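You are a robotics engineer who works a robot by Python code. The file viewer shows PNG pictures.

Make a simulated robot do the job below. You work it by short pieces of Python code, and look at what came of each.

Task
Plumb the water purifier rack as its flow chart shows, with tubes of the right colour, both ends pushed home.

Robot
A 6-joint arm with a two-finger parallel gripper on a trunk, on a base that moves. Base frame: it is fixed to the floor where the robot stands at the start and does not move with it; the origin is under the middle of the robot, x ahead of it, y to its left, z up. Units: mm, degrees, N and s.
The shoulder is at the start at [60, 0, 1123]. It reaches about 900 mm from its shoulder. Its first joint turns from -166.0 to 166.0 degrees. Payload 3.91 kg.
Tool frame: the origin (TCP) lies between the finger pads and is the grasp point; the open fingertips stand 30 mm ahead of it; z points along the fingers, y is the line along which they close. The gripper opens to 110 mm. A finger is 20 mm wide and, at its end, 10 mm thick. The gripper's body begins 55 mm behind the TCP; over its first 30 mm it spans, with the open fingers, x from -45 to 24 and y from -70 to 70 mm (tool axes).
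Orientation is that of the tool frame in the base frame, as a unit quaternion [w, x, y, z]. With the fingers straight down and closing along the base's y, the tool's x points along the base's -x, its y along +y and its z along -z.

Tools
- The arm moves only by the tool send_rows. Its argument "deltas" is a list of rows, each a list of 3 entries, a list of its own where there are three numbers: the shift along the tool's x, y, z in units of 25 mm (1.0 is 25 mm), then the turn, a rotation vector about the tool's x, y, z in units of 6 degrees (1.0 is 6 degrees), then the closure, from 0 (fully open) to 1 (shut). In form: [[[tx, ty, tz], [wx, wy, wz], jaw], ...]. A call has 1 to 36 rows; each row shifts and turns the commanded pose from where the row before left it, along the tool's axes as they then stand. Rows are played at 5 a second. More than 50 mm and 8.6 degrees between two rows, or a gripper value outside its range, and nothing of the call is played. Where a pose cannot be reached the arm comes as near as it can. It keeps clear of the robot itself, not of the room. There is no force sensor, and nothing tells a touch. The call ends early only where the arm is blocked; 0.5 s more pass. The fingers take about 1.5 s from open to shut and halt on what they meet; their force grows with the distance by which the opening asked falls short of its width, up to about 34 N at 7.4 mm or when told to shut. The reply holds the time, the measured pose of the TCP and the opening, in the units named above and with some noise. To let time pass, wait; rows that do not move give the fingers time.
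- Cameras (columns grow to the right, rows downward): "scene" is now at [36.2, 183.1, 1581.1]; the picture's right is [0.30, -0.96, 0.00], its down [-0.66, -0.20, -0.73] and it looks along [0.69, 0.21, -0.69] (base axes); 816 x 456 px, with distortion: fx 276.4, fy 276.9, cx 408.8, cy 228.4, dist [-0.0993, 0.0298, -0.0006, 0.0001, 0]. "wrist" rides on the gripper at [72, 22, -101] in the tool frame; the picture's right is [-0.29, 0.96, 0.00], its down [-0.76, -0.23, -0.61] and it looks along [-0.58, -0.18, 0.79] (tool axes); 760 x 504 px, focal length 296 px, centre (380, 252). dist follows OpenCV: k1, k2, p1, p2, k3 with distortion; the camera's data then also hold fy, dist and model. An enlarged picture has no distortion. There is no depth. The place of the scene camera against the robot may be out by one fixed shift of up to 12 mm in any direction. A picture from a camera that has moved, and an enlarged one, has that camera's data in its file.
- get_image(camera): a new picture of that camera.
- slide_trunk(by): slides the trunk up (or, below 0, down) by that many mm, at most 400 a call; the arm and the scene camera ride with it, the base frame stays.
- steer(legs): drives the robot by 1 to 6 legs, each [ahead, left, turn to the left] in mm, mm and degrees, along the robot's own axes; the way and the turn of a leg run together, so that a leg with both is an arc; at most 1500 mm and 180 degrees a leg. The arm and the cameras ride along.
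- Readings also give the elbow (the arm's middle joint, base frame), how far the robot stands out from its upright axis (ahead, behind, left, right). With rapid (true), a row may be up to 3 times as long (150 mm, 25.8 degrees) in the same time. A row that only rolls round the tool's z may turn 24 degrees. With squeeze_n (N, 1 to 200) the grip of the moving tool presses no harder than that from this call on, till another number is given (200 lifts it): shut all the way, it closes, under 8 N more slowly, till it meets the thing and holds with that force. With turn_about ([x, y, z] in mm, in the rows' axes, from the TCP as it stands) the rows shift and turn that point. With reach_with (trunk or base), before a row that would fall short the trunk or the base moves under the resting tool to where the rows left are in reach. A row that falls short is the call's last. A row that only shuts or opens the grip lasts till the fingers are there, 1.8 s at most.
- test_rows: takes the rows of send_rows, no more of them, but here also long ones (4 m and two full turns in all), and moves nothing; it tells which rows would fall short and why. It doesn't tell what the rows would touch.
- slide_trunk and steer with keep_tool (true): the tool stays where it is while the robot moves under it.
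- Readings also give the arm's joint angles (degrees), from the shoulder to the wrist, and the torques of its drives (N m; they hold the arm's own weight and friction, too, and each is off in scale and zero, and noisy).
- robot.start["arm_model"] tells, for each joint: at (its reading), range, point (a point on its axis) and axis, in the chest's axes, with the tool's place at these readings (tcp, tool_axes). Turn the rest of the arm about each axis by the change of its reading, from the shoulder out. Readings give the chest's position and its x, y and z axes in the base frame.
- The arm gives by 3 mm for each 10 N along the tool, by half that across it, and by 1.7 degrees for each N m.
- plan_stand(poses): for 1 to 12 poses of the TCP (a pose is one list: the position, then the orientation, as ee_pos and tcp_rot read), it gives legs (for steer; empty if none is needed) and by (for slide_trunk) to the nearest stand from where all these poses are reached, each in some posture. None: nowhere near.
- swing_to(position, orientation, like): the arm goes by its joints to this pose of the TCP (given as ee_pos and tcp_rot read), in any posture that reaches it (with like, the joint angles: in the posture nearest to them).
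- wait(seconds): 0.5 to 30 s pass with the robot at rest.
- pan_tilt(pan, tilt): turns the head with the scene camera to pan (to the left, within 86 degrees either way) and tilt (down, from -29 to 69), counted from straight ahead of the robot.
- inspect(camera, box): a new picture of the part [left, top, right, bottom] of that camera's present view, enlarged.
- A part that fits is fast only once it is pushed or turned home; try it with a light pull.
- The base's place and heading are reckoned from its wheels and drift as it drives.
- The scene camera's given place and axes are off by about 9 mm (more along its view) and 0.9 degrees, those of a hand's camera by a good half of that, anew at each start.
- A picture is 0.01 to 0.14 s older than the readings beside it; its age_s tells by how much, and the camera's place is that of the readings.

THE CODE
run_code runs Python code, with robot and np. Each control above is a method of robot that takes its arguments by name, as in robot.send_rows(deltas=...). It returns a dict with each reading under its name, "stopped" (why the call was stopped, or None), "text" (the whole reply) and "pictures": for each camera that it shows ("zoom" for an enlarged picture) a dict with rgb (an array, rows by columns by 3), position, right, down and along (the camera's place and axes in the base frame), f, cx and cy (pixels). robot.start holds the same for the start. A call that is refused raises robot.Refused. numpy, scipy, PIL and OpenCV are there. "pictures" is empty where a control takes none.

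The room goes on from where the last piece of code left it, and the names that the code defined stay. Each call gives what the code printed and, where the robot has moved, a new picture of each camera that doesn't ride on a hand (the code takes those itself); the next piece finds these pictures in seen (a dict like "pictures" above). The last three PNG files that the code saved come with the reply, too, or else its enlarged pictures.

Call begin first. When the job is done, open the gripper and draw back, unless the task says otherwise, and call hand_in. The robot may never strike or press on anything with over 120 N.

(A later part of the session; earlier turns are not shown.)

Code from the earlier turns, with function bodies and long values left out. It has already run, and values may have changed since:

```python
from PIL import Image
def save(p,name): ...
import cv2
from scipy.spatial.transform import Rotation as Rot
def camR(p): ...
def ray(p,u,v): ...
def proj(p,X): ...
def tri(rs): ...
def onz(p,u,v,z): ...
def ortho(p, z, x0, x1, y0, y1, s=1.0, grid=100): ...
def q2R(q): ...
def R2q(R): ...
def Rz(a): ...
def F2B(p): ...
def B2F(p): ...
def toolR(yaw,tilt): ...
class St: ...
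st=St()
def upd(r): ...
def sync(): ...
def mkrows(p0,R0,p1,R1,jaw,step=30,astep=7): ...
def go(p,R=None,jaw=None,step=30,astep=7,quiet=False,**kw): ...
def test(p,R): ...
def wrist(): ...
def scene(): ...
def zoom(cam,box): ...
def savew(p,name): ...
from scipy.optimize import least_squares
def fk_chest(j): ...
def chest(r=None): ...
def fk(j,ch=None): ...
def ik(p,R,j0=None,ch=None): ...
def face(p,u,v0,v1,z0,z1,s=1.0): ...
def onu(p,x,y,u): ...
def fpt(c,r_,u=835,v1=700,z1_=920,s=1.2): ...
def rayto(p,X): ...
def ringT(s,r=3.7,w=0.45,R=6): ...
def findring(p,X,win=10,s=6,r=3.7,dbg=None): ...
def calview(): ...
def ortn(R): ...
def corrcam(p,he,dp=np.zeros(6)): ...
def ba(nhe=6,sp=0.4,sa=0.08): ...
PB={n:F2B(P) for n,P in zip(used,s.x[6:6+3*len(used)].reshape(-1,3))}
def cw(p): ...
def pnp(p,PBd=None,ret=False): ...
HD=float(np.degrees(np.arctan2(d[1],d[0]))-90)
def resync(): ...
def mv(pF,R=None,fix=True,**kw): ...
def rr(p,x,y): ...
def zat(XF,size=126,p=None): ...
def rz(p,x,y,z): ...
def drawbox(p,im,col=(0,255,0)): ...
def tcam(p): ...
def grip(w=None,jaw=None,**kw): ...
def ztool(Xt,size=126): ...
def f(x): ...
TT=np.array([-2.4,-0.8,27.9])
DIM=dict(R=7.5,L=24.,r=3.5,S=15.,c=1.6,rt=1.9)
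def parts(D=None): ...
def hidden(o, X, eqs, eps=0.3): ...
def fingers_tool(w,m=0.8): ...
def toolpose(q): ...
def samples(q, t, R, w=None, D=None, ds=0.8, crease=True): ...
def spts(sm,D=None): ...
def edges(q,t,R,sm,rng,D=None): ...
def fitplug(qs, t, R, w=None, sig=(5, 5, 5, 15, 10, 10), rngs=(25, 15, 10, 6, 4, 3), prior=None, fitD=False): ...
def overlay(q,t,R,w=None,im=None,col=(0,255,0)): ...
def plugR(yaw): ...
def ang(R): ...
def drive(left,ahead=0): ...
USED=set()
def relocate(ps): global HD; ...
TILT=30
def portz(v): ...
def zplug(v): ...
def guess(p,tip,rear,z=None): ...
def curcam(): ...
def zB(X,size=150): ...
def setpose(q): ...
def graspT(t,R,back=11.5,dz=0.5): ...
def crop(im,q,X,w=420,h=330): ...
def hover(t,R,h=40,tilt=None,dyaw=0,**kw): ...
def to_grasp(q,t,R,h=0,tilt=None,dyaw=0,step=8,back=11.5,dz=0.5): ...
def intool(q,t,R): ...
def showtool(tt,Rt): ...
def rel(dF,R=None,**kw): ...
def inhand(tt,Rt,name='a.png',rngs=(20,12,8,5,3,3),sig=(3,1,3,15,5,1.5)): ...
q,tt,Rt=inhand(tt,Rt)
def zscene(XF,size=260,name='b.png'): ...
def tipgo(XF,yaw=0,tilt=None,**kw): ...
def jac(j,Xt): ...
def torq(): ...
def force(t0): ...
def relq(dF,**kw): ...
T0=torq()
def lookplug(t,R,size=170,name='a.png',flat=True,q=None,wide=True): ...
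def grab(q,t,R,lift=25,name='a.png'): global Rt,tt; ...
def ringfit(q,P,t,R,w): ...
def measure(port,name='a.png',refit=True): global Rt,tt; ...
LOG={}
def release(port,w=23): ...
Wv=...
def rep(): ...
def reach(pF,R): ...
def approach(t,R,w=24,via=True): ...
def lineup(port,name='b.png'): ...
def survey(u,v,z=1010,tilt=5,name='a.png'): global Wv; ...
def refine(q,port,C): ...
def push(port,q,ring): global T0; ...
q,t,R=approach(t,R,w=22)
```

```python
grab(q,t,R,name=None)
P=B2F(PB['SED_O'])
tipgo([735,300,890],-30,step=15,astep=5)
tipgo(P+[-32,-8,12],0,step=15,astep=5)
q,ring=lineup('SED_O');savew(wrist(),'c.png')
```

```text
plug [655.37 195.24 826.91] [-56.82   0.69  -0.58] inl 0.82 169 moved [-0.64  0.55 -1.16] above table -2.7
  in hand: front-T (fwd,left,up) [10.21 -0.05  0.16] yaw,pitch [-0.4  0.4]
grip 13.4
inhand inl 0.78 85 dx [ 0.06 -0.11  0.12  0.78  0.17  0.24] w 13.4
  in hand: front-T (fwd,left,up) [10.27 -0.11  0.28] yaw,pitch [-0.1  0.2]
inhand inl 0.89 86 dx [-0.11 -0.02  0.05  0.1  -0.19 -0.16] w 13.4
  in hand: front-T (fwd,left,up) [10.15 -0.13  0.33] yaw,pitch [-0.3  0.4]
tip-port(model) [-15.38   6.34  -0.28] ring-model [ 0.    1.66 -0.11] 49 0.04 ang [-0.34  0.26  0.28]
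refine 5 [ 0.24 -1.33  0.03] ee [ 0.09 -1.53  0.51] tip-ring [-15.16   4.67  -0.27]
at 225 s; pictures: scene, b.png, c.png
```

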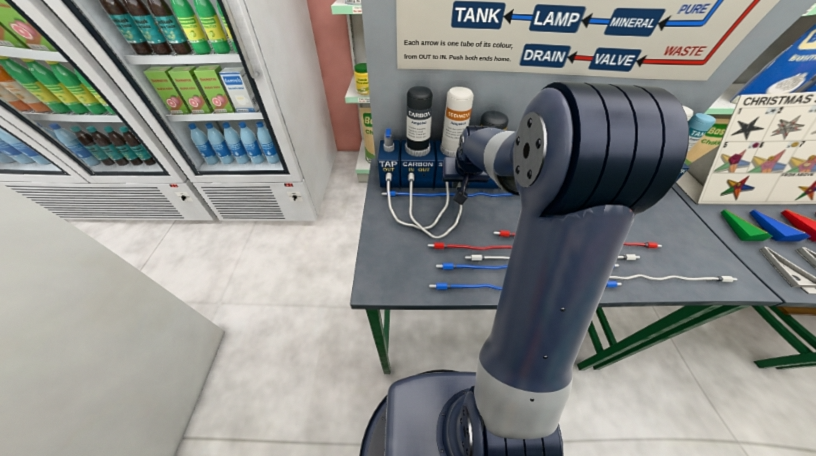

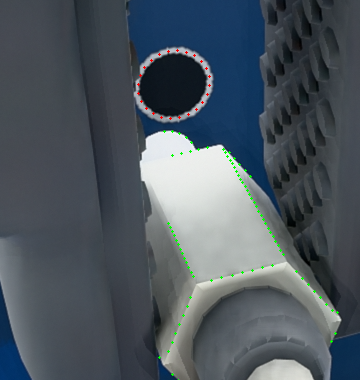

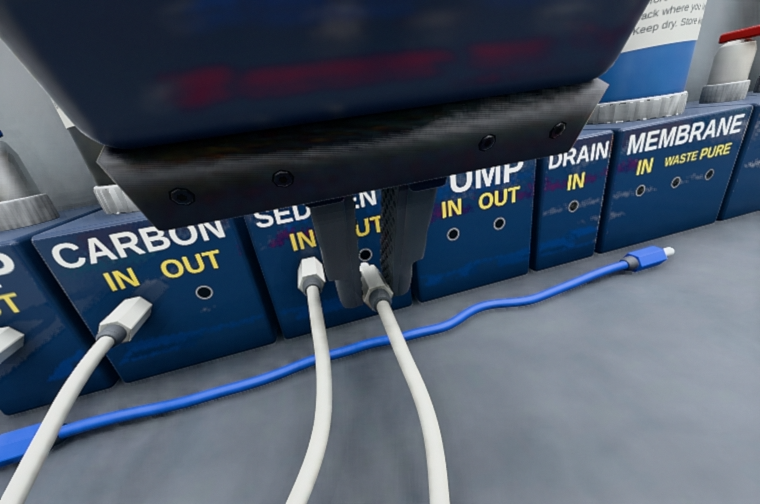

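```python
ok=push('SED_O',q,ring);print(ok)
if ok: release('SED_O');survey(590,300,1020,0)
```

```text
push [(1, -0.1), (5, 1.3), (8, 3.2), (10, 2.8), (12, 5.5), (14, 7.7), (16, 11.3), (18, 9.1), (20, 8.6), (22, 14.7), (23.5, 17.5)] [17.46  0.97  1.12] depth 16.0 detent True
pull [-9.02  1.12  3.49] rest [1.44 1.07 2.04]
True
at 239 s; pictures: scene, a.png
```

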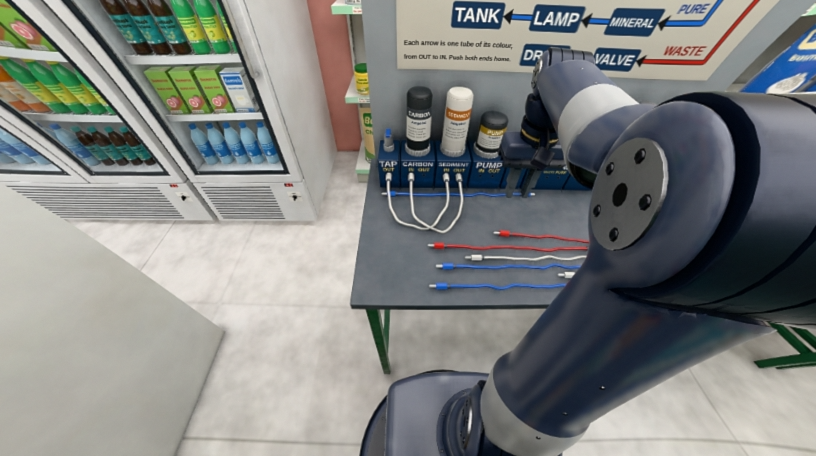

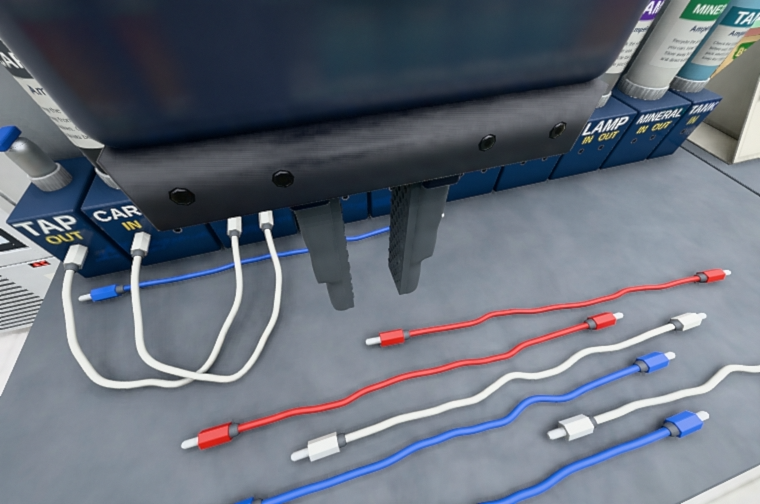

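```python
def graspT(t,R,back=12.2,dz=0.5): return t-back*R[:,0]+[0,0,dz]
def to_grasp(q,t,R,h=0,tilt=None,dyaw=0,step=8,back=12.2,dz=0.5):
    setpose(q);Rg=toolR(ang(R)[0]+dyaw,tilt or TILT);return go(graspT(t,R,back,dz)+[0,0,h]-Rg@TT,Rg,step=step)
def Tgo(XF,yaw=0,tilt=None,**kw):
    Rg=toolR(yaw,tilt or TILT);return mv(B2F(F2B(XF)-Rg@TT),Rg,**kw)
grip(jaw=0.97)
Tgo([750,215,900],0)
Tgo([770,215,870],0)
q,t,R=lookplug(F2B([772,160,829]),plugR(-90),name='a.png')
Z=zB(F2B([772,215,826]),260);savew(Z,'b.png')
def orthoF(p,z,u0,u1,v0,v1,s=1.0,grid=50):
    us=u1-np.arange(int((u1-u0)*s))/s; vs=v1-np.arange(int((v1-v0)*s))/s
    U,V_=np.meshgrid(us,vs,indexing='ij')
    P=np.stack([U.ravel(),V_.ravel(),np.full(U.size,z)],1)@Rz(HD).T
    uv=proj(p,P).reshape(U.shape+(2,)).astype(np.float32)
    im=cv2.remap(p['rgb'],uv[...,0],uv[...,1],cv2.INTER_CUBIC)
    for x in np.arange(np.ceil(u0/grid)*grid,u1,grid):
        r_=int((u1-x)*s); cv2.line(im,(0,r_),(12,r_),(255,255,0),1); cv2.putText(im,str(int(x)),(14,r_+4),0,0.4,(255,255,0),1)
    for y in np.arange(np.ceil(v0/grid)*grid,v1,grid):
        c_=int((v1-y)*s); cv2.line(im,(c_,0),(c_,12),(255,255,0),1); cv2.putText(im,str(int(y)),(c_-12,24),0,0.4,(255,255,0),1)
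    return im
Image.fromarray(orthoF(Z,825,750,810,150,290,5,10)).save('b.png')
```

```text
plug [772.85 160.94 828.99] [-90.27   1.1    1.39] inl 0.88 199 moved [ 0.85  0.94 -0.01] above table -0.7
at 243 s; pictures: scene, a.png, b.png
```

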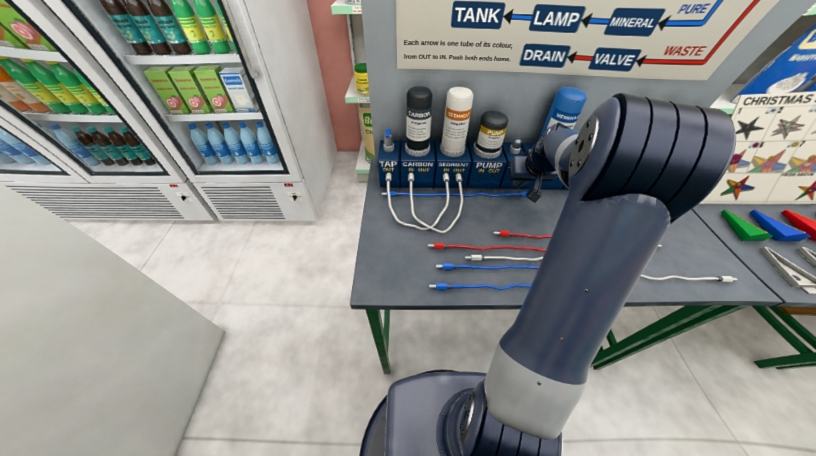

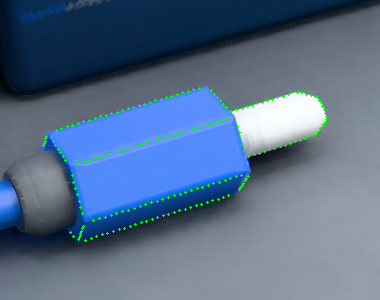

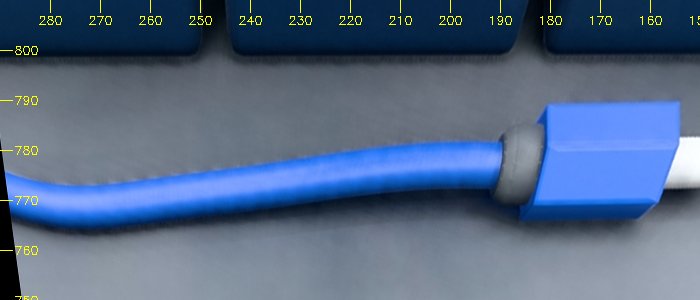

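```python
setpose(q);Rg=toolR(0,30)
go(F2B([787.3,209,850])-Rg@TT,Rg,step=8);T0=torq()
relq([0,0,-12],step=6);print(force(T0))
relq([0,0,-8.7],step=4);print(force(T0));savew(zB(F2B([780,205,829]),200),'a.png')
relq([-40,3,0],step=6);print(force(T0));savew(zB(F2B([740,205,829]),300),'b.png')
```

```text
[-1.01 -0.06  0.31]
[-0.59  0.04 -0.18]
[-0.29  0.09 -2.22]
at 247 s; pictures: scene, a.png, b.png
```

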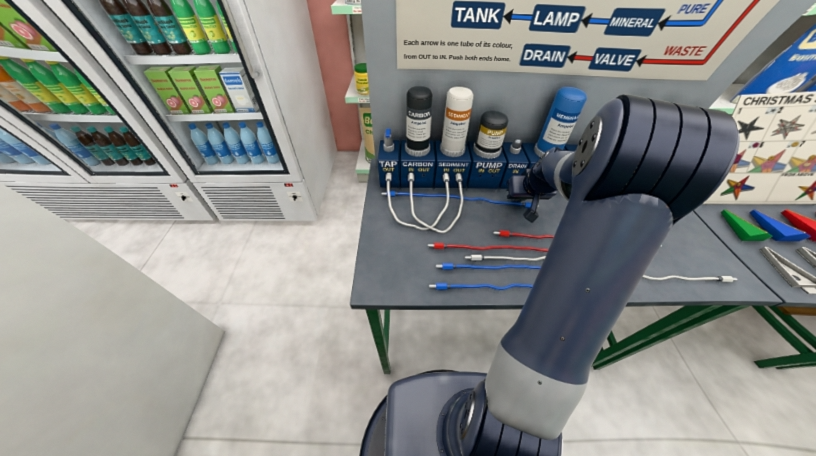

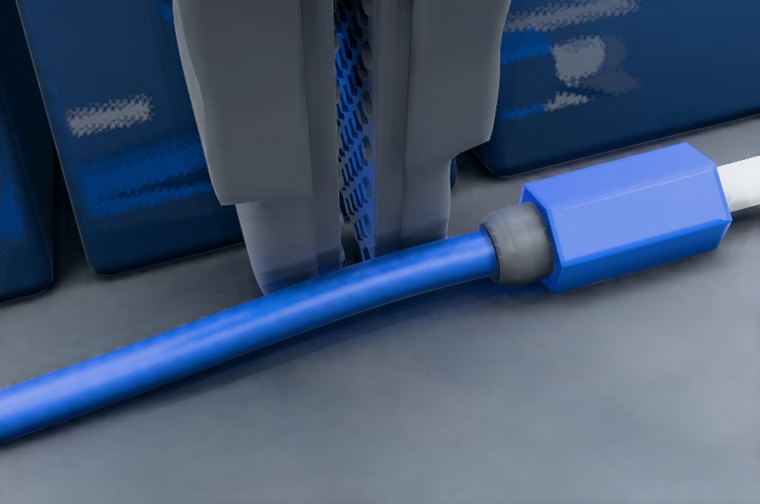

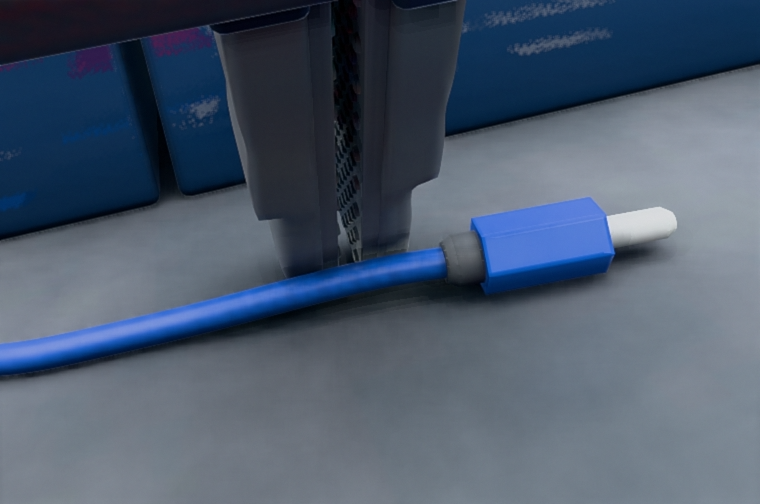

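```python
relq([-50,8,0],step=6);relq([12,0,0],step=4);relq([8,0,40],step=10);rel([-20,0,60])
survey(640,260,1010,5,'a.png')
```

```text
at 255 s; pictures: scene, a.png
```

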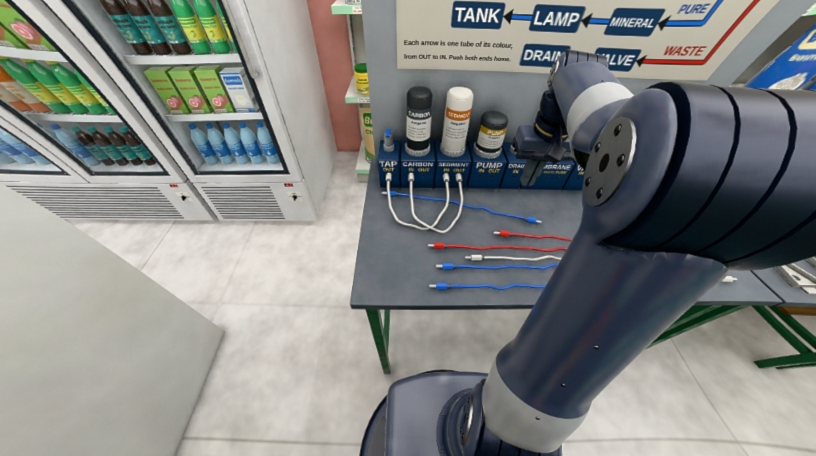

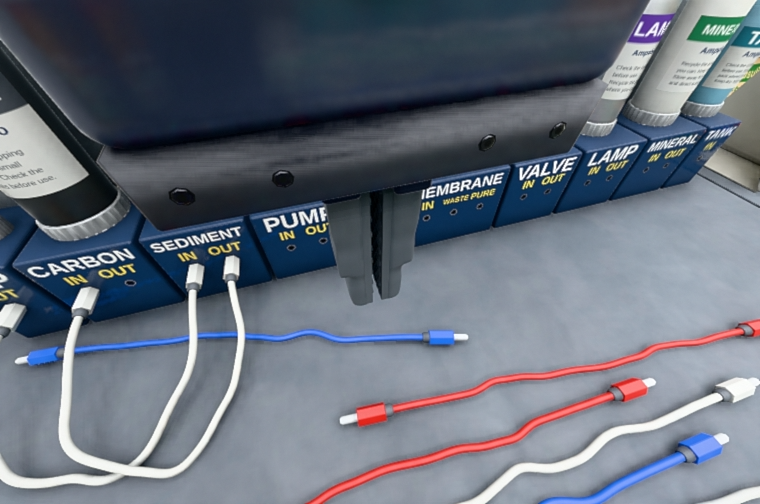

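```python
t,R=guess(Wv,(468,337),(425,338));print(B2F(t),ang(R))
mv([620,380,1010],toolR(0,20))
drive(-350)
ps=[]
for v in(-170,40):
    mv([690,v,940],toolR(0,30));ps.append(cw(wrist()))
relocate(ps)
q,t,R=lookplug(t,R,size=150,name='b.png')
q,t,R=approach(t,R);savew(wrist(),'c.png')
```

```text
[665.47 174.48 829.71] [-105.65    0.      0.  ]
base [105.7, 87.3, 28.5] chest F [134.12  28.84 924.8 ] None
reloc [ 0.25 -2.83 -0.94] -0.14 17 rms 0.84 ['DRAIN_I', 'LAMP_I', 'LAMP_O', 'MEM_I', 'MEM_P', 'MEM_W', 'MIN_I', 'MIN_O', 'PUMP_O', 'TANK_I', 'VAL_I', 'VAL_O']
reloc [0. 0. 0.] -0.0 17 rms 0.84 ['DRAIN_I', 'LAMP_I', 'LAMP_O', 'MEM_I', 'MEM_P', 'MEM_W', 'MIN_I', 'MIN_O', 'PUMP_O', 'TANK_I', 'VAL_I', 'VAL_O']
plug [665.05 176.08 829.71] [-105.51    0.      0.  ] inl 0.0 210 moved [0. 0. 0.] above table 1.0
ik [-28.  52.   0.  57. -21.  92. 137.] 0.0
plug [664.23 172.94 828.14] [-106.84    0.85    3.52] inl 0.81 184 moved [-0.82 -3.14 -1.57] above table -0.6
plug [663.84 171.8  828.5 ] [-106.89    0.74    2.6 ] inl 0.85 181 moved [-0.39 -1.14  0.36] above table -0.2
at 272 s; pictures: scene, b.png, a.png, c.png
```

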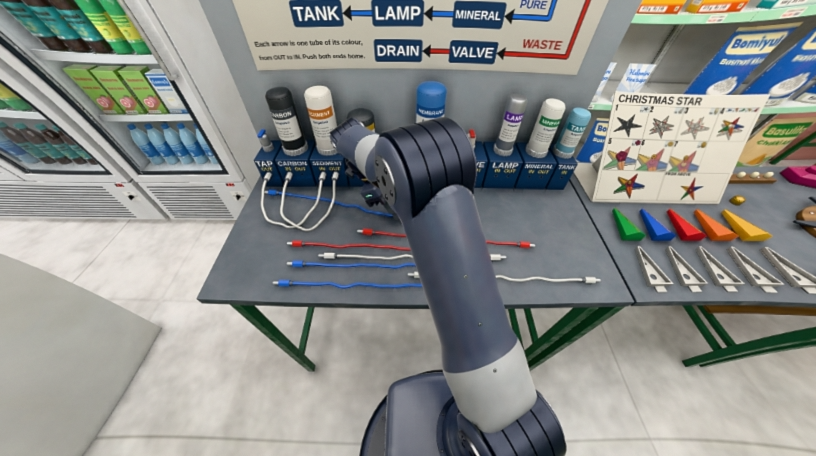

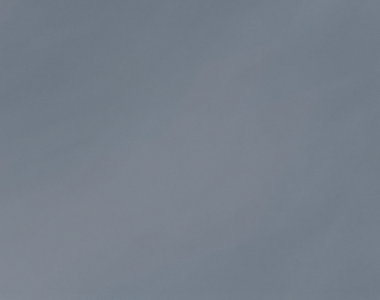

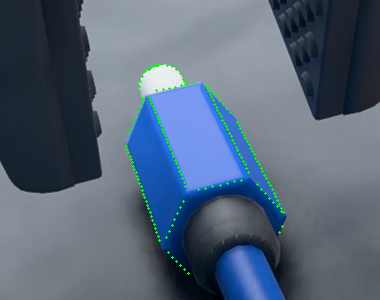

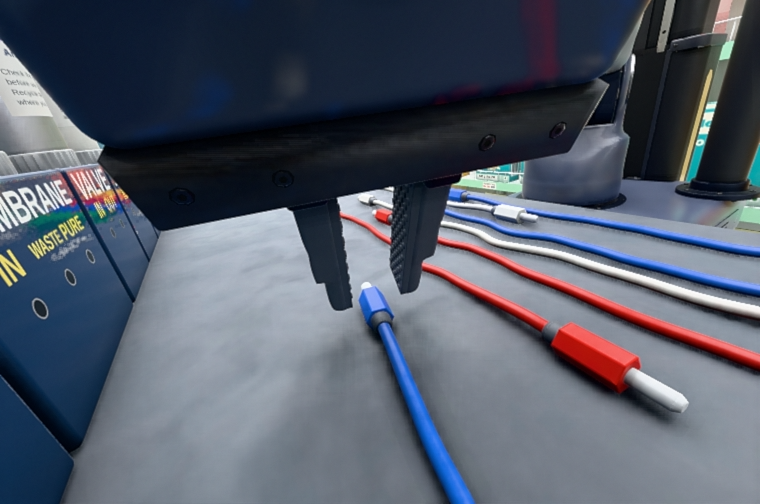

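```python
grab(q,t,R,name=None)
tipgo([690,40,860],-95,step=12)
zscene([720,380,840],240,'a.png')
tipgo([700,-130,870],-90,step=15)
savew(ps[0],'b.png')
```

```text
plug [663.6  172.04 828.61] [-106.98    0.54    2.56] inl 0.85 170 moved [-0.23  0.23  0.11] above table -0.1
  in hand: front-T (fwd,left,up) [10.84  0.33  0.3 ] yaw,pitch [0.2 0.6]
grip 13.3
inhand inl 0.85 73 dx [ 0.35 -0.14  0.36 -3.23  0.44 -0.81] w 13.3
  in hand: front-T (fwd,left,up) [11.18 -0.16  0.66] yaw,pitch [-0.7  0.2]
at 281 s; pictures: scene, a.png, b.png
```

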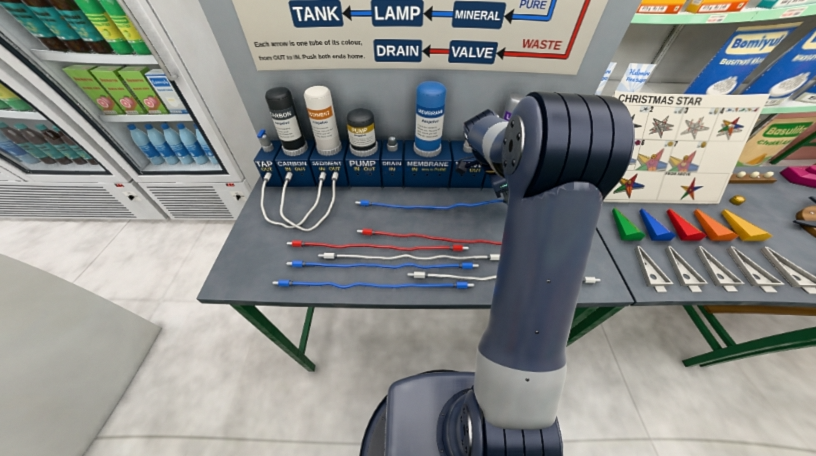

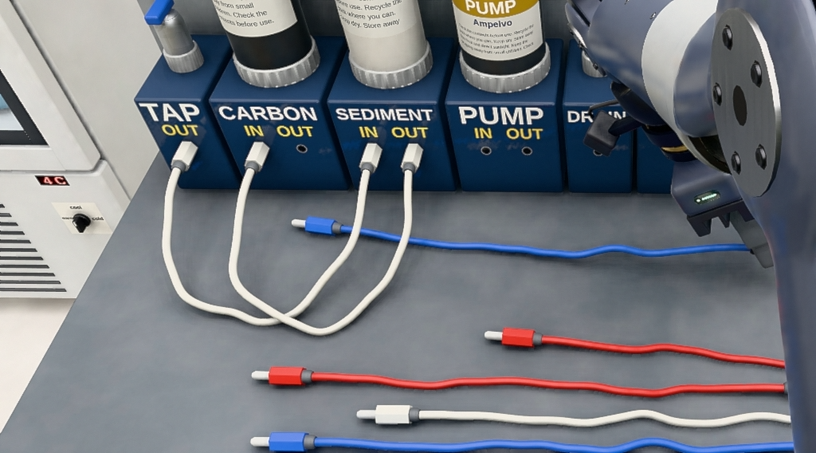

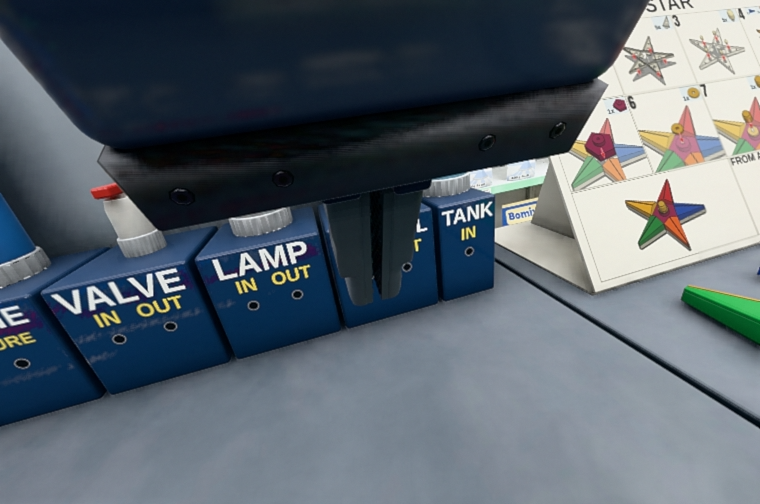

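```python
c_=rz(ps[0],594,293,823);print('board corner',c_,rz(ps[0],497,246,823),B2F(PB['TANK_I']))
P=B2F(PB['TANK_I'])
assert c_[1]<P[1]-80
tipgo([715,-250,885],-80,step=15)
tipgo([750,-272,890],-40,step=15,astep=5)
tipgo(P+[-32,3,12],0,step=15,astep=5)
q,ring=lineup('TANK_I');savew(wrist(),'c.png')
```

```text
board corner [ 753.13 -381.34  823.  ] [ 888.91 -373.31  823.  ] [ 799.77 -279.46  873.58]
inhand inl 0.78 74 dx [ 0.3  -0.09 -0.19 -0.03 -0.62 -0.16] w 13.3
  in hand: front-T (fwd,left,up) [11.48 -0.26  0.47] yaw,pitch [-0.8  0.8]
tip-port(model) [-16.36   4.04   0.09] ring-model [ 0.   -0.89  0.75] 49 0.01 ang [-0.77  0.52 -0.97]
refine 5 [-0.88  0.69 -0.04] ee [-0.5   1.26 -0.64] tip-ring [-17.32   5.05  -0.22]
at 290 s; pictures: scene, b.png, c.png
```

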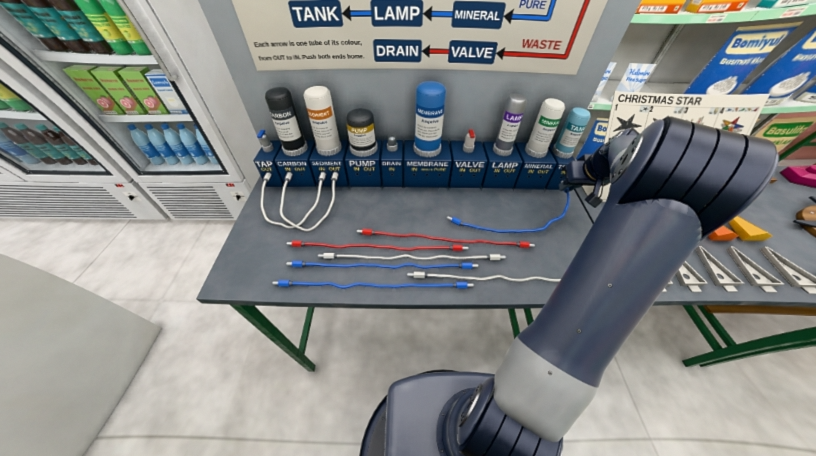

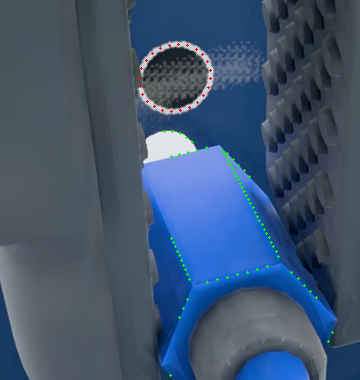

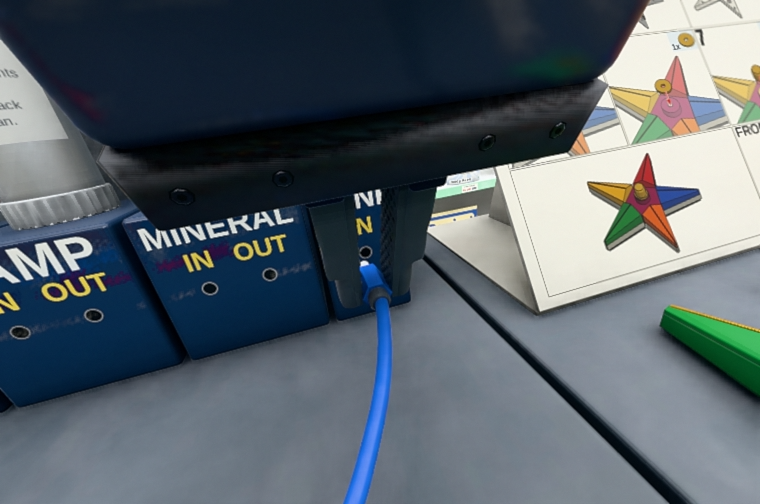

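```python
ok=push('TANK_I',q,ring);print(ok)
if ok: release('TANK_I');survey(640,-70)
```

```text
push [(1, -0.2), (5, 0.4), (8, 2.7), (10, 3.5), (12, 3.2), (14, 4.1), (16, 6.7), (18, 10.1), (20, 8.6), (22, 8.9), (23.5, 13.5), (25.0, 16.0)] [16.01  0.48 -0.02] depth 18.1 detent True
pull [-8.53  2.86  2.45] rest [1.85 1.46 0.91]
True
at 305 s; pictures: scene, a.png
```

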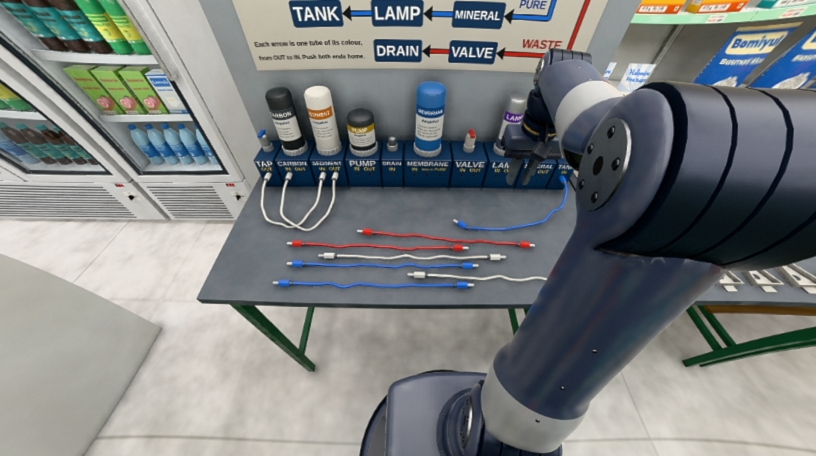

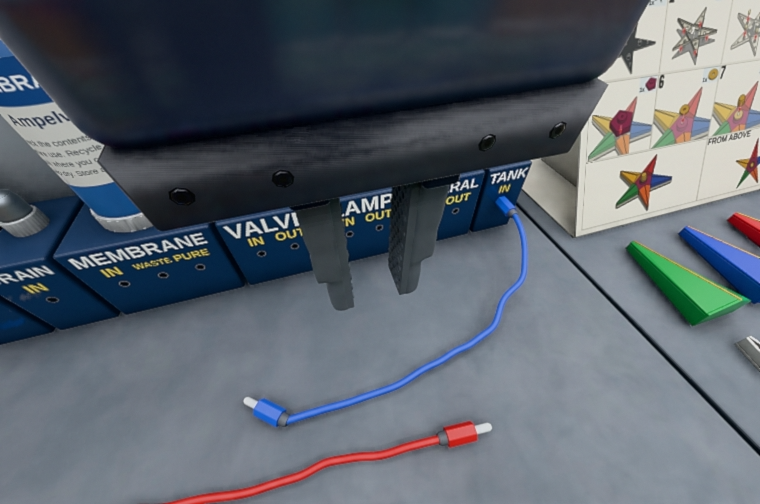

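```python
t,R=guess(Wv,(243,399),(283,419));print(B2F(t),ang(R))
q,t,R=lookplug(t,R,size=126,name=None)
q,t,R=approach(t,R,w=23)
```

```text
[658.59  38.5  829.1 ] [51.21  0.    0.  ]
plug [658.65  37.65 828.51] [50.8   0.9   2.59] inl 0.94 197 moved [ 0.06 -0.85 -0.59] above table -0.6
ik [ 14.  28.   0. 100.  39.  45. -91.] 0.0
plug [657.15  37.16 827.76] [50.81  1.05  1.73] inl 0.8 184 moved [-1.49 -0.49 -0.75] above table -1.4
plug [658.25  39.25 828.78] [50.73  1.05  0.49] inl 0.84 180 moved [1.1  2.09 1.02] above table -0.4
at 309 s; pictures: scene, a.png
```

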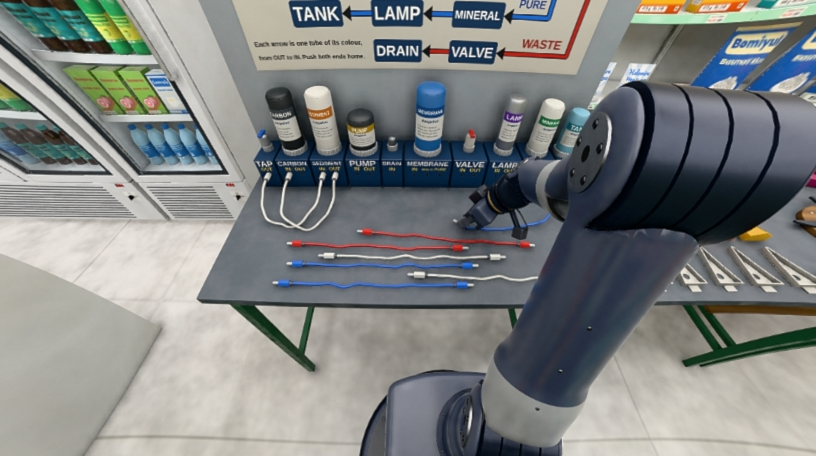

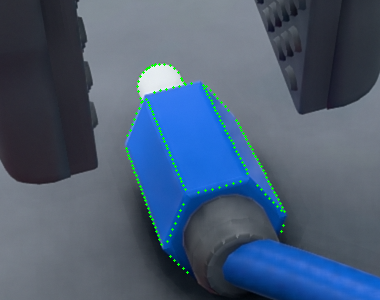

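```python
tt_,Rt_=intool(q,t,R);G=toolR(-HD,TILT);e=G@(tt_-TT);print(e)
assert abs(e[1])<2.5 and abs(t[2]-zplug(B2F(t)[1]))<3.5
grab(q,t,R,name=None)
P=B2F(PB['LAMP_O'])
tipgo([735,-40,890],28,step=15,astep=5)
tipgo(P+[-32,6,12],0,step=15,astep=5)
q,ring=lineup('LAMP_O');savew(wrist(),'c.png')
```

```text
[ 13.03  -0.81 -16.17]
plug [656.93  38.07 828.21] [50.66  0.64  0.37] inl 0.86 170 moved [-1.33 -1.19 -0.56] above table -0.9
  in hand: front-T (fwd,left,up) [12.73  0.07  0.13] yaw,pitch [-0.2  0.5]
grip 13.5
inhand inl 0.88 79 dx [-0.29 -0.16 -0.52 -0.   -0.04  0.11] w 13.5
  in hand: front-T (fwd,left,up) [12.45 -0.16 -0.4 ] yaw,pitch [-0.1  0.6]
inhand inl 0.82 79 dx [ 0.03  0.04 -0.03 -0.1  -0.16  0.2 ] w 13.5
  in hand: front-T (fwd,left,up) [12.48 -0.12 -0.42] yaw,pitch [0.1 0.7]
tip-port(model) [-14.88   3.47  -0.66] ring-model [ 0.   -0.19 -0.18] 41 0.0 ang [-0.28  0.7   0.18]
refine 6 [0.04 0.31 0.14] ee [-0.89  1.45  0.58] tip-ring [-14.82   3.67  -0.52]
at 317 s; pictures: scene, b.png, c.png
```

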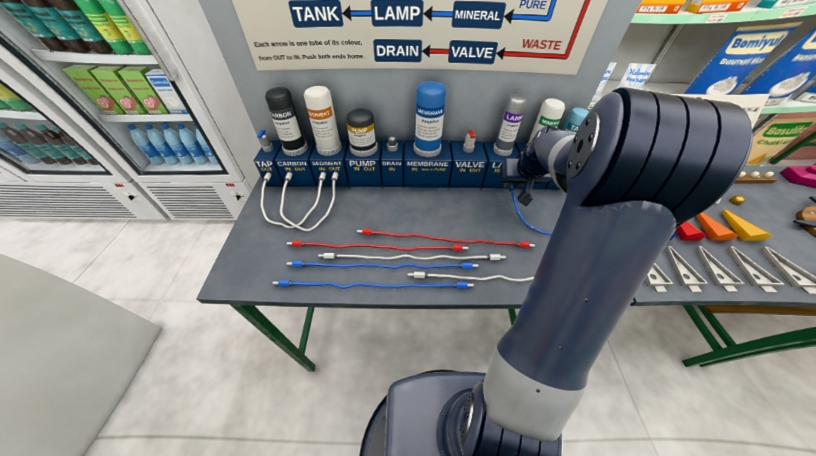

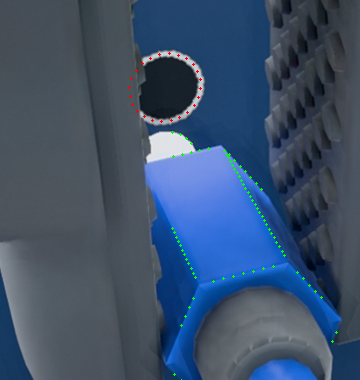

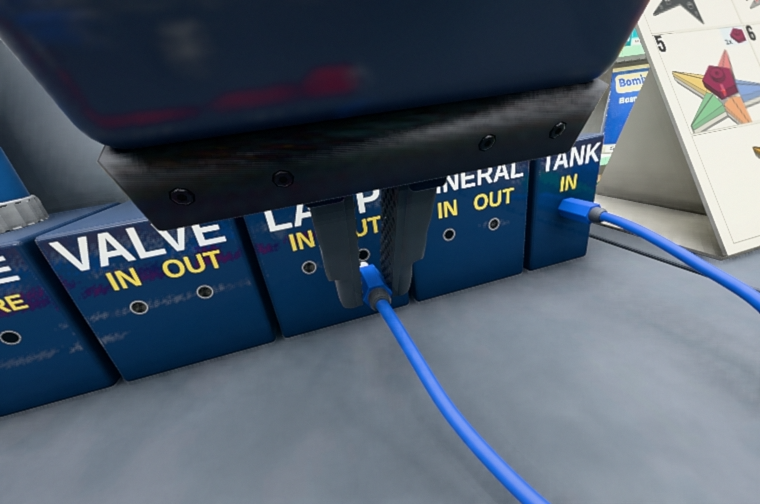

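```python
ok=push('LAMP_O',q,ring);print(ok)
if ok:
    release('LAMP_O');survey(560,80,1040,0)
    Image.fromarray(orthoF(Wv,828,400,800,-350,550,1.0)).save('b.png')
```

```text
push [(1, -0.6), (5, 1.0), (8, 2.9), (10, 3.9), (12, 2.8), (14, 4.2), (16, 7.9), (18, 11.0), (20, 13.5), (22, 10.9), (23.5, 12.7), (25.0, 17.1)] [17.14  0.06  3.6 ] depth 17.6 detent True
pull [-8.72 -1.94  5.24] rest [ 0.55 -2.65  4.5 ]
True
at 332 s; pictures: scene, a.png, b.png
```

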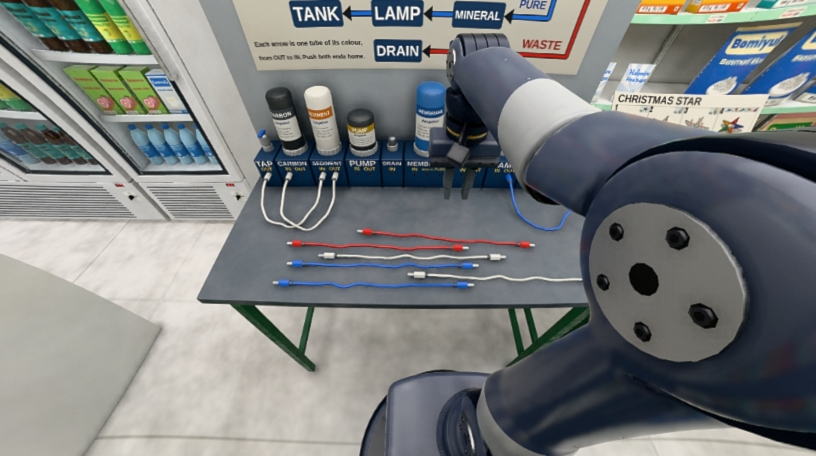

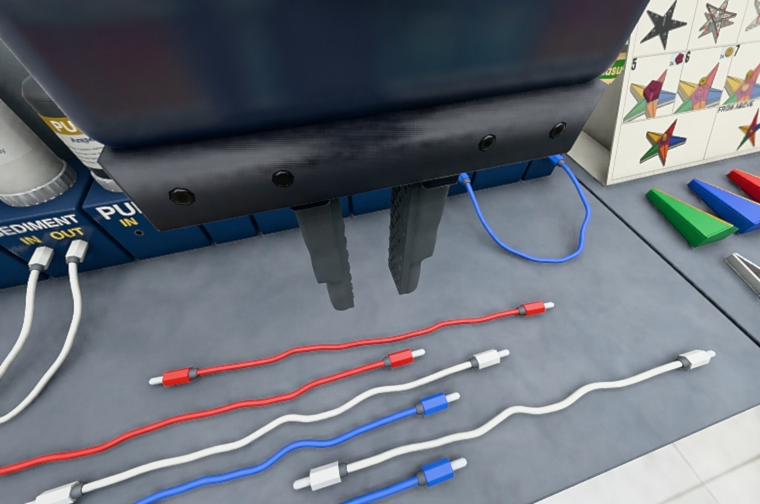

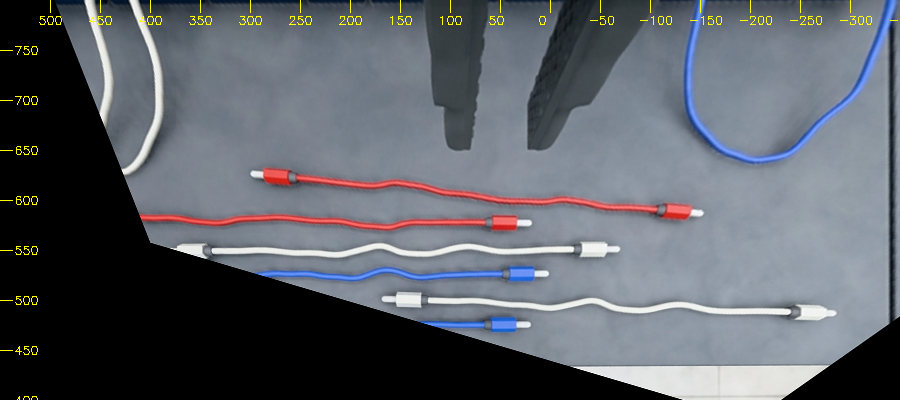

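```python
t1,R1=guess(Wv,(554,304),(520,312));print(B2F(t1),ang(R1))
q,t1,R1=lookplug(t1,R1,size=126,name=None)
ps=[]
for p_ in([720,200,925],[720,100,915],[720,0,915],[720,-130,925]):
    mv(p_,toolR(0,30));ps.append(cw(wrist()))
relocate(ps)
q,t,R=approach(t1,R1);savew(wrist(),'b.png')
```

```text
[ 586.48 -137.13  829.67] [-92.84   0.     0.  ]
plug [ 588.17 -134.87  829.5 ] [-95.31   0.67  -1.71] inl 0.91 197 moved [ 1.69  2.26 -0.17] above table -0.1
reloc [-0.53  0.65 -0.31] 0.09 30 rms 0.94 ['DRAIN_I', 'LAMP_I', 'MEM_I', 'MEM_P', 'MEM_W', 'MIN_I', 'MIN_O', 'PUMP_I', 'PUMP_O', 'VAL_I', 'VAL_O']
reloc [ 0. -0. -0.] -0.0 30 rms 0.94 ['DRAIN_I', 'LAMP_I', 'MEM_I', 'MEM_P', 'MEM_W', 'MIN_I', 'MIN_O', 'PUMP_I', 'PUMP_O', 'VAL_I', 'VAL_O']
ik [  5.  30.   0.  96. -36.  59. 111.] 0.0
plug [ 583.62 -138.25  829.  ] [-95.24   0.75   2.62] inl 0.88 185 moved [-4.34 -2.47 -0.51] above table -0.3
plug [ 583.3  -137.86  828.22] [-95.25   0.63   2.84] inl 0.88 181 moved [-0.32  0.39 -0.78] above table -1.1
at 346 s; pictures: scene, a.png, b.png
```

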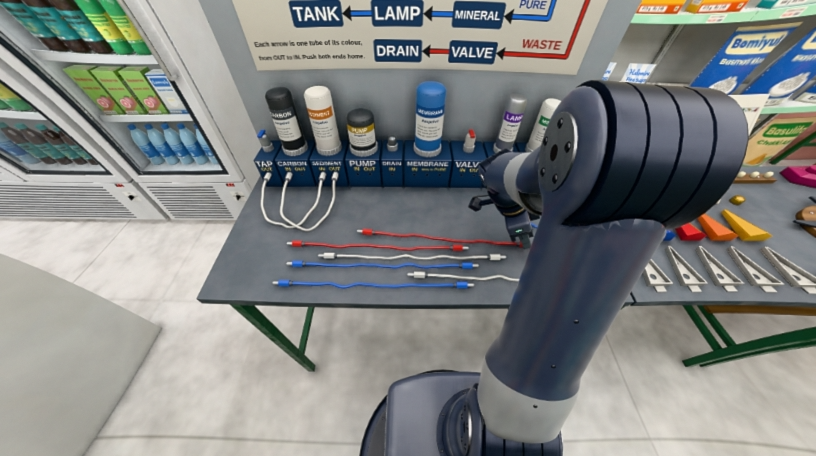

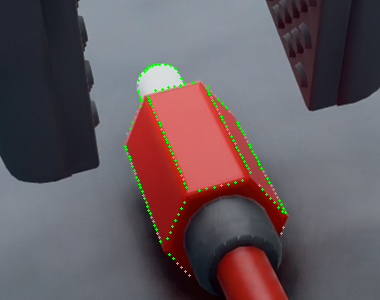

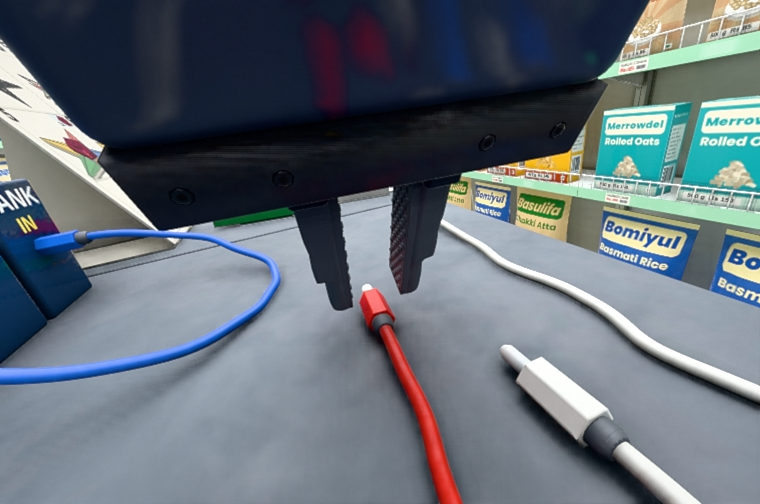

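```python
grab(q,t,R,name=None)
P=B2F(PB['VAL_O'])
tipgo([650,-95,900],-70,step=15,astep=5)
tipgo([725,-45,895],-35,step=15,astep=5)
tipgo(P+[-32,3,12],0,step=15,astep=5)
q,ring=lineup('VAL_O');savew(wrist(),'c.png')
```

```text
plug [ 583.96 -136.39  827.99] [-95.31   0.55   2.37] inl 0.86 170 moved [ 0.66  1.47 -0.23] above table -1.3
  in hand: front-T (fwd,left,up) [12.48  0.45  0.1 ] yaw,pitch [0.  0.4]
grip 13.5
inhand inl 0.85 75 dx [ 0.09 -0.05  0.07 -1.71 -0.15  0.16] w 13.5
  in hand: front-T (fwd,left,up) [12.57 -0.06  0.16] yaw,pitch [0.2 0.5]
inhand inl 0.87 79 dx [-0.3  -0.14  0.09 -0.76 -0.66 -0.28] w 13.5
  in hand: front-T (fwd,left,up) [12.26 -0.2   0.25] yaw,pitch [-0.1  1.2]
tip-port(model) [-16.     6.14  -0.67] ring-model [ 0.    1.2  -0.14] 47 0.04 ang [-0.22  0.86  0.41]
refine 5 [ 0.32 -0.84 -0.05] ee [ 0.11  0.39 -0.09] tip-ring [-15.67   4.92  -0.69]
at 355 s; pictures: scene, b.png, c.png
```

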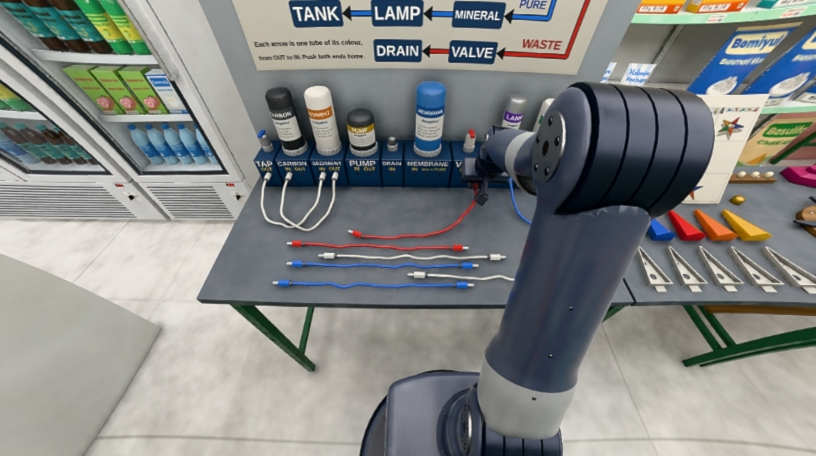

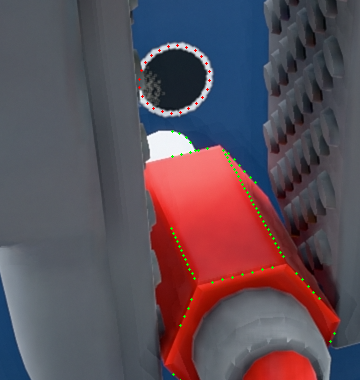

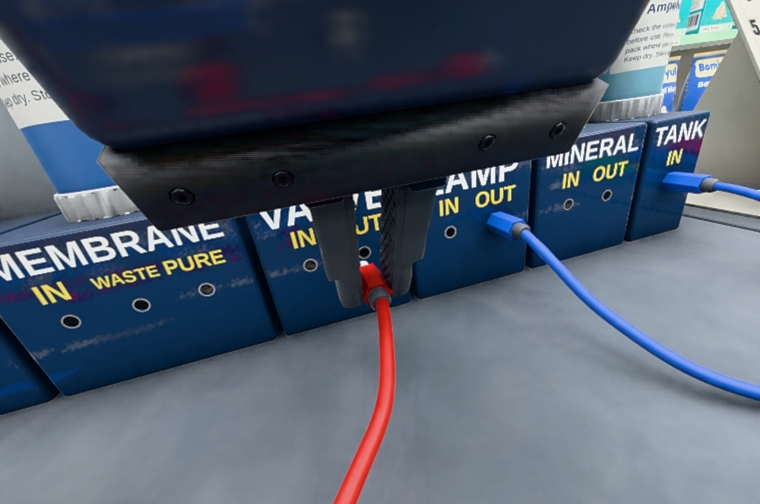

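```python
def push(port,q,ring,dz=-0.4):
    global T0
    setpose(q);tipT=tt+DIM['S']*Rt[:,0]
    a=B2F(st.cR@Rt[:,0]);w=np.cross(a,[1,0,0])
    assert np.degrees(np.linalg.norm(w))<6
    Rn=Rot.from_rotvec(F2B(w*0.8)).as_matrix()@st.cR
    go(F2B(ring+[-6,0,dz])-Rn@tipT,Rn,step=5,quiet=True)
    relq([2,0,0]);T0=torq();c=-4;log=[]
    for d in(5,4,3,2,2,2,2,2,2,2,1.5,1.5,1.5,1.5):
        relq([d,0,0],step=2.5);c+=d;F=force(T0);log.append((c,round(float(F[0]),1)))
        if c<=8 and F[0]>8 or np.hypot(F[1],F[2])>9: print('BLOCKED',log,F);relq([-c-8,0,0],step=3);return False
        if F[0]>17.5: break
    Fs=np.array([l[1] for l in log]);drop=any(Fs[i]>8 and Fs[i+1]<Fs[i]+0.5 for i in range(len(Fs)-1))
    depth=c-0.43*F[0];print('push',log,F,'depth',round(depth,1),'detent',drop)
    if depth<12 or not drop: print('NOT HOME?');relq([-0.43*F[0],0,0],step=3);return False
    relq([-0.43*F[0]-3.4,0,0],step=3);F2=force(T0)
    relq([3.6,0,0],step=3);F3=force(T0);print('pull',F2,'rest',F3)
    LOG[port]=(log,F2)
    return F2[0]<-5
ok=push('VAL_O',q,ring);print(ok)
if ok: release('VAL_O');survey(620,220)
```

```text
push [(1, -0.5), (5, -0.2), (8, 2.3), (10, 3.4), (12, 2.5), (14, 5.1), (16, 7.5), (18, 10.4), (20, 9.3), (22, 9.4), (23.5, 12.8), (25.0, 14.8), (26.5, 19.5)] [19.53  0.42  1.18] depth 18.1 detent True
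pull [-8.77  0.4   4.17] rest [0.89 0.5  1.43]
True
at 372 s; pictures: scene, a.png
```

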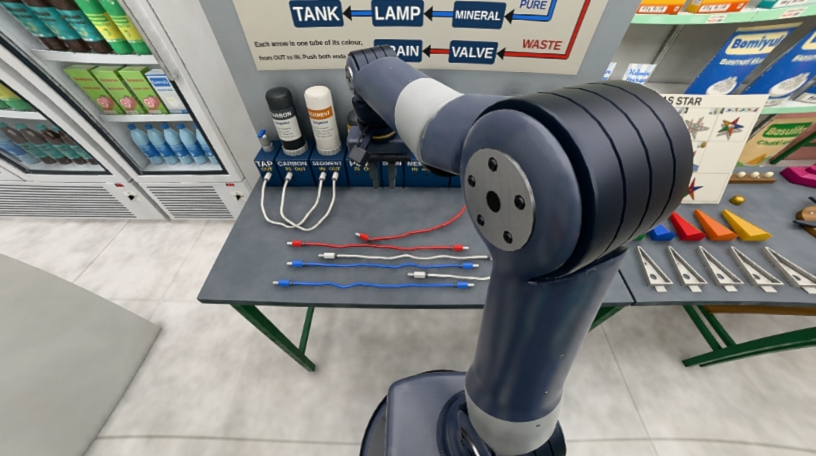

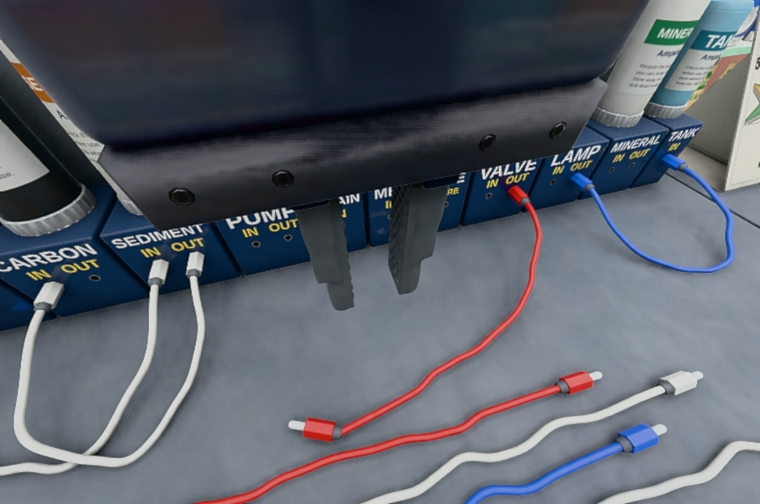

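```python
t,R=guess(Wv,(288,424),(337,433));print(B2F(t),ang(R),rz(Wv,320,462,825))
q,t,R=lookplug(t,R,size=126,name=None)
q,t,R=approach(t,R,w=22)
def footprint(t,R,w,name='b.png',back=12.2,size=330):
    Z=zB(t-12*R[:,0],size);c=B2F(t-12*R[:,0]);s=4;zt=t[2]-3.4
    im=orthoF(Z,zt,c[0]-50,c[0]+50,c[1]-50,c[1]+50,s,1000)
    a=B2F(R[:,0]);a[2]=0;l=np.array([-a[1],a[0],0]);T=B2F(t)-back*a
    for sg in(1,-1):
        P=np.array([T+x*a+sg*y*l for x,y in((-11.5,w/2),(0,w/2),(0,w/2+10),(-11.5,w/2+10))])
        cv2.polylines(im,[np.stack([(c[1]+50-P[:,1])*s,(c[0]+50-P[:,0])*s],1).round().astype(np.int32)],True,(0,255,0),1)
    Image.fromarray(im).save(name)
footprint(t,R,22)
```

```text
[611.17 286.99 827.88] [64.59  0.    0.  ] [583.9 278.7 825. ]
plug [611.86 286.49 827.68] [64.98  1.23  3.71] inl 0.88 201 moved [ 0.68 -0.5  -0.21] above table -0.3
ik [-21.  28.   0. 101.  37.  35. -72.] 0.0
plug [610.77 289.13 828.18] [64.89  1.15  1.79] inl 0.85 183 moved [-1.09  2.64  0.5 ] above table 0.2
plug [610.05 288.76 828.38] [65.04  1.19  0.76] inl 0.88 180 moved [-0.72 -0.37  0.2 ] above table 0.4
at 377 s; pictures: scene, a.png, b.png
```

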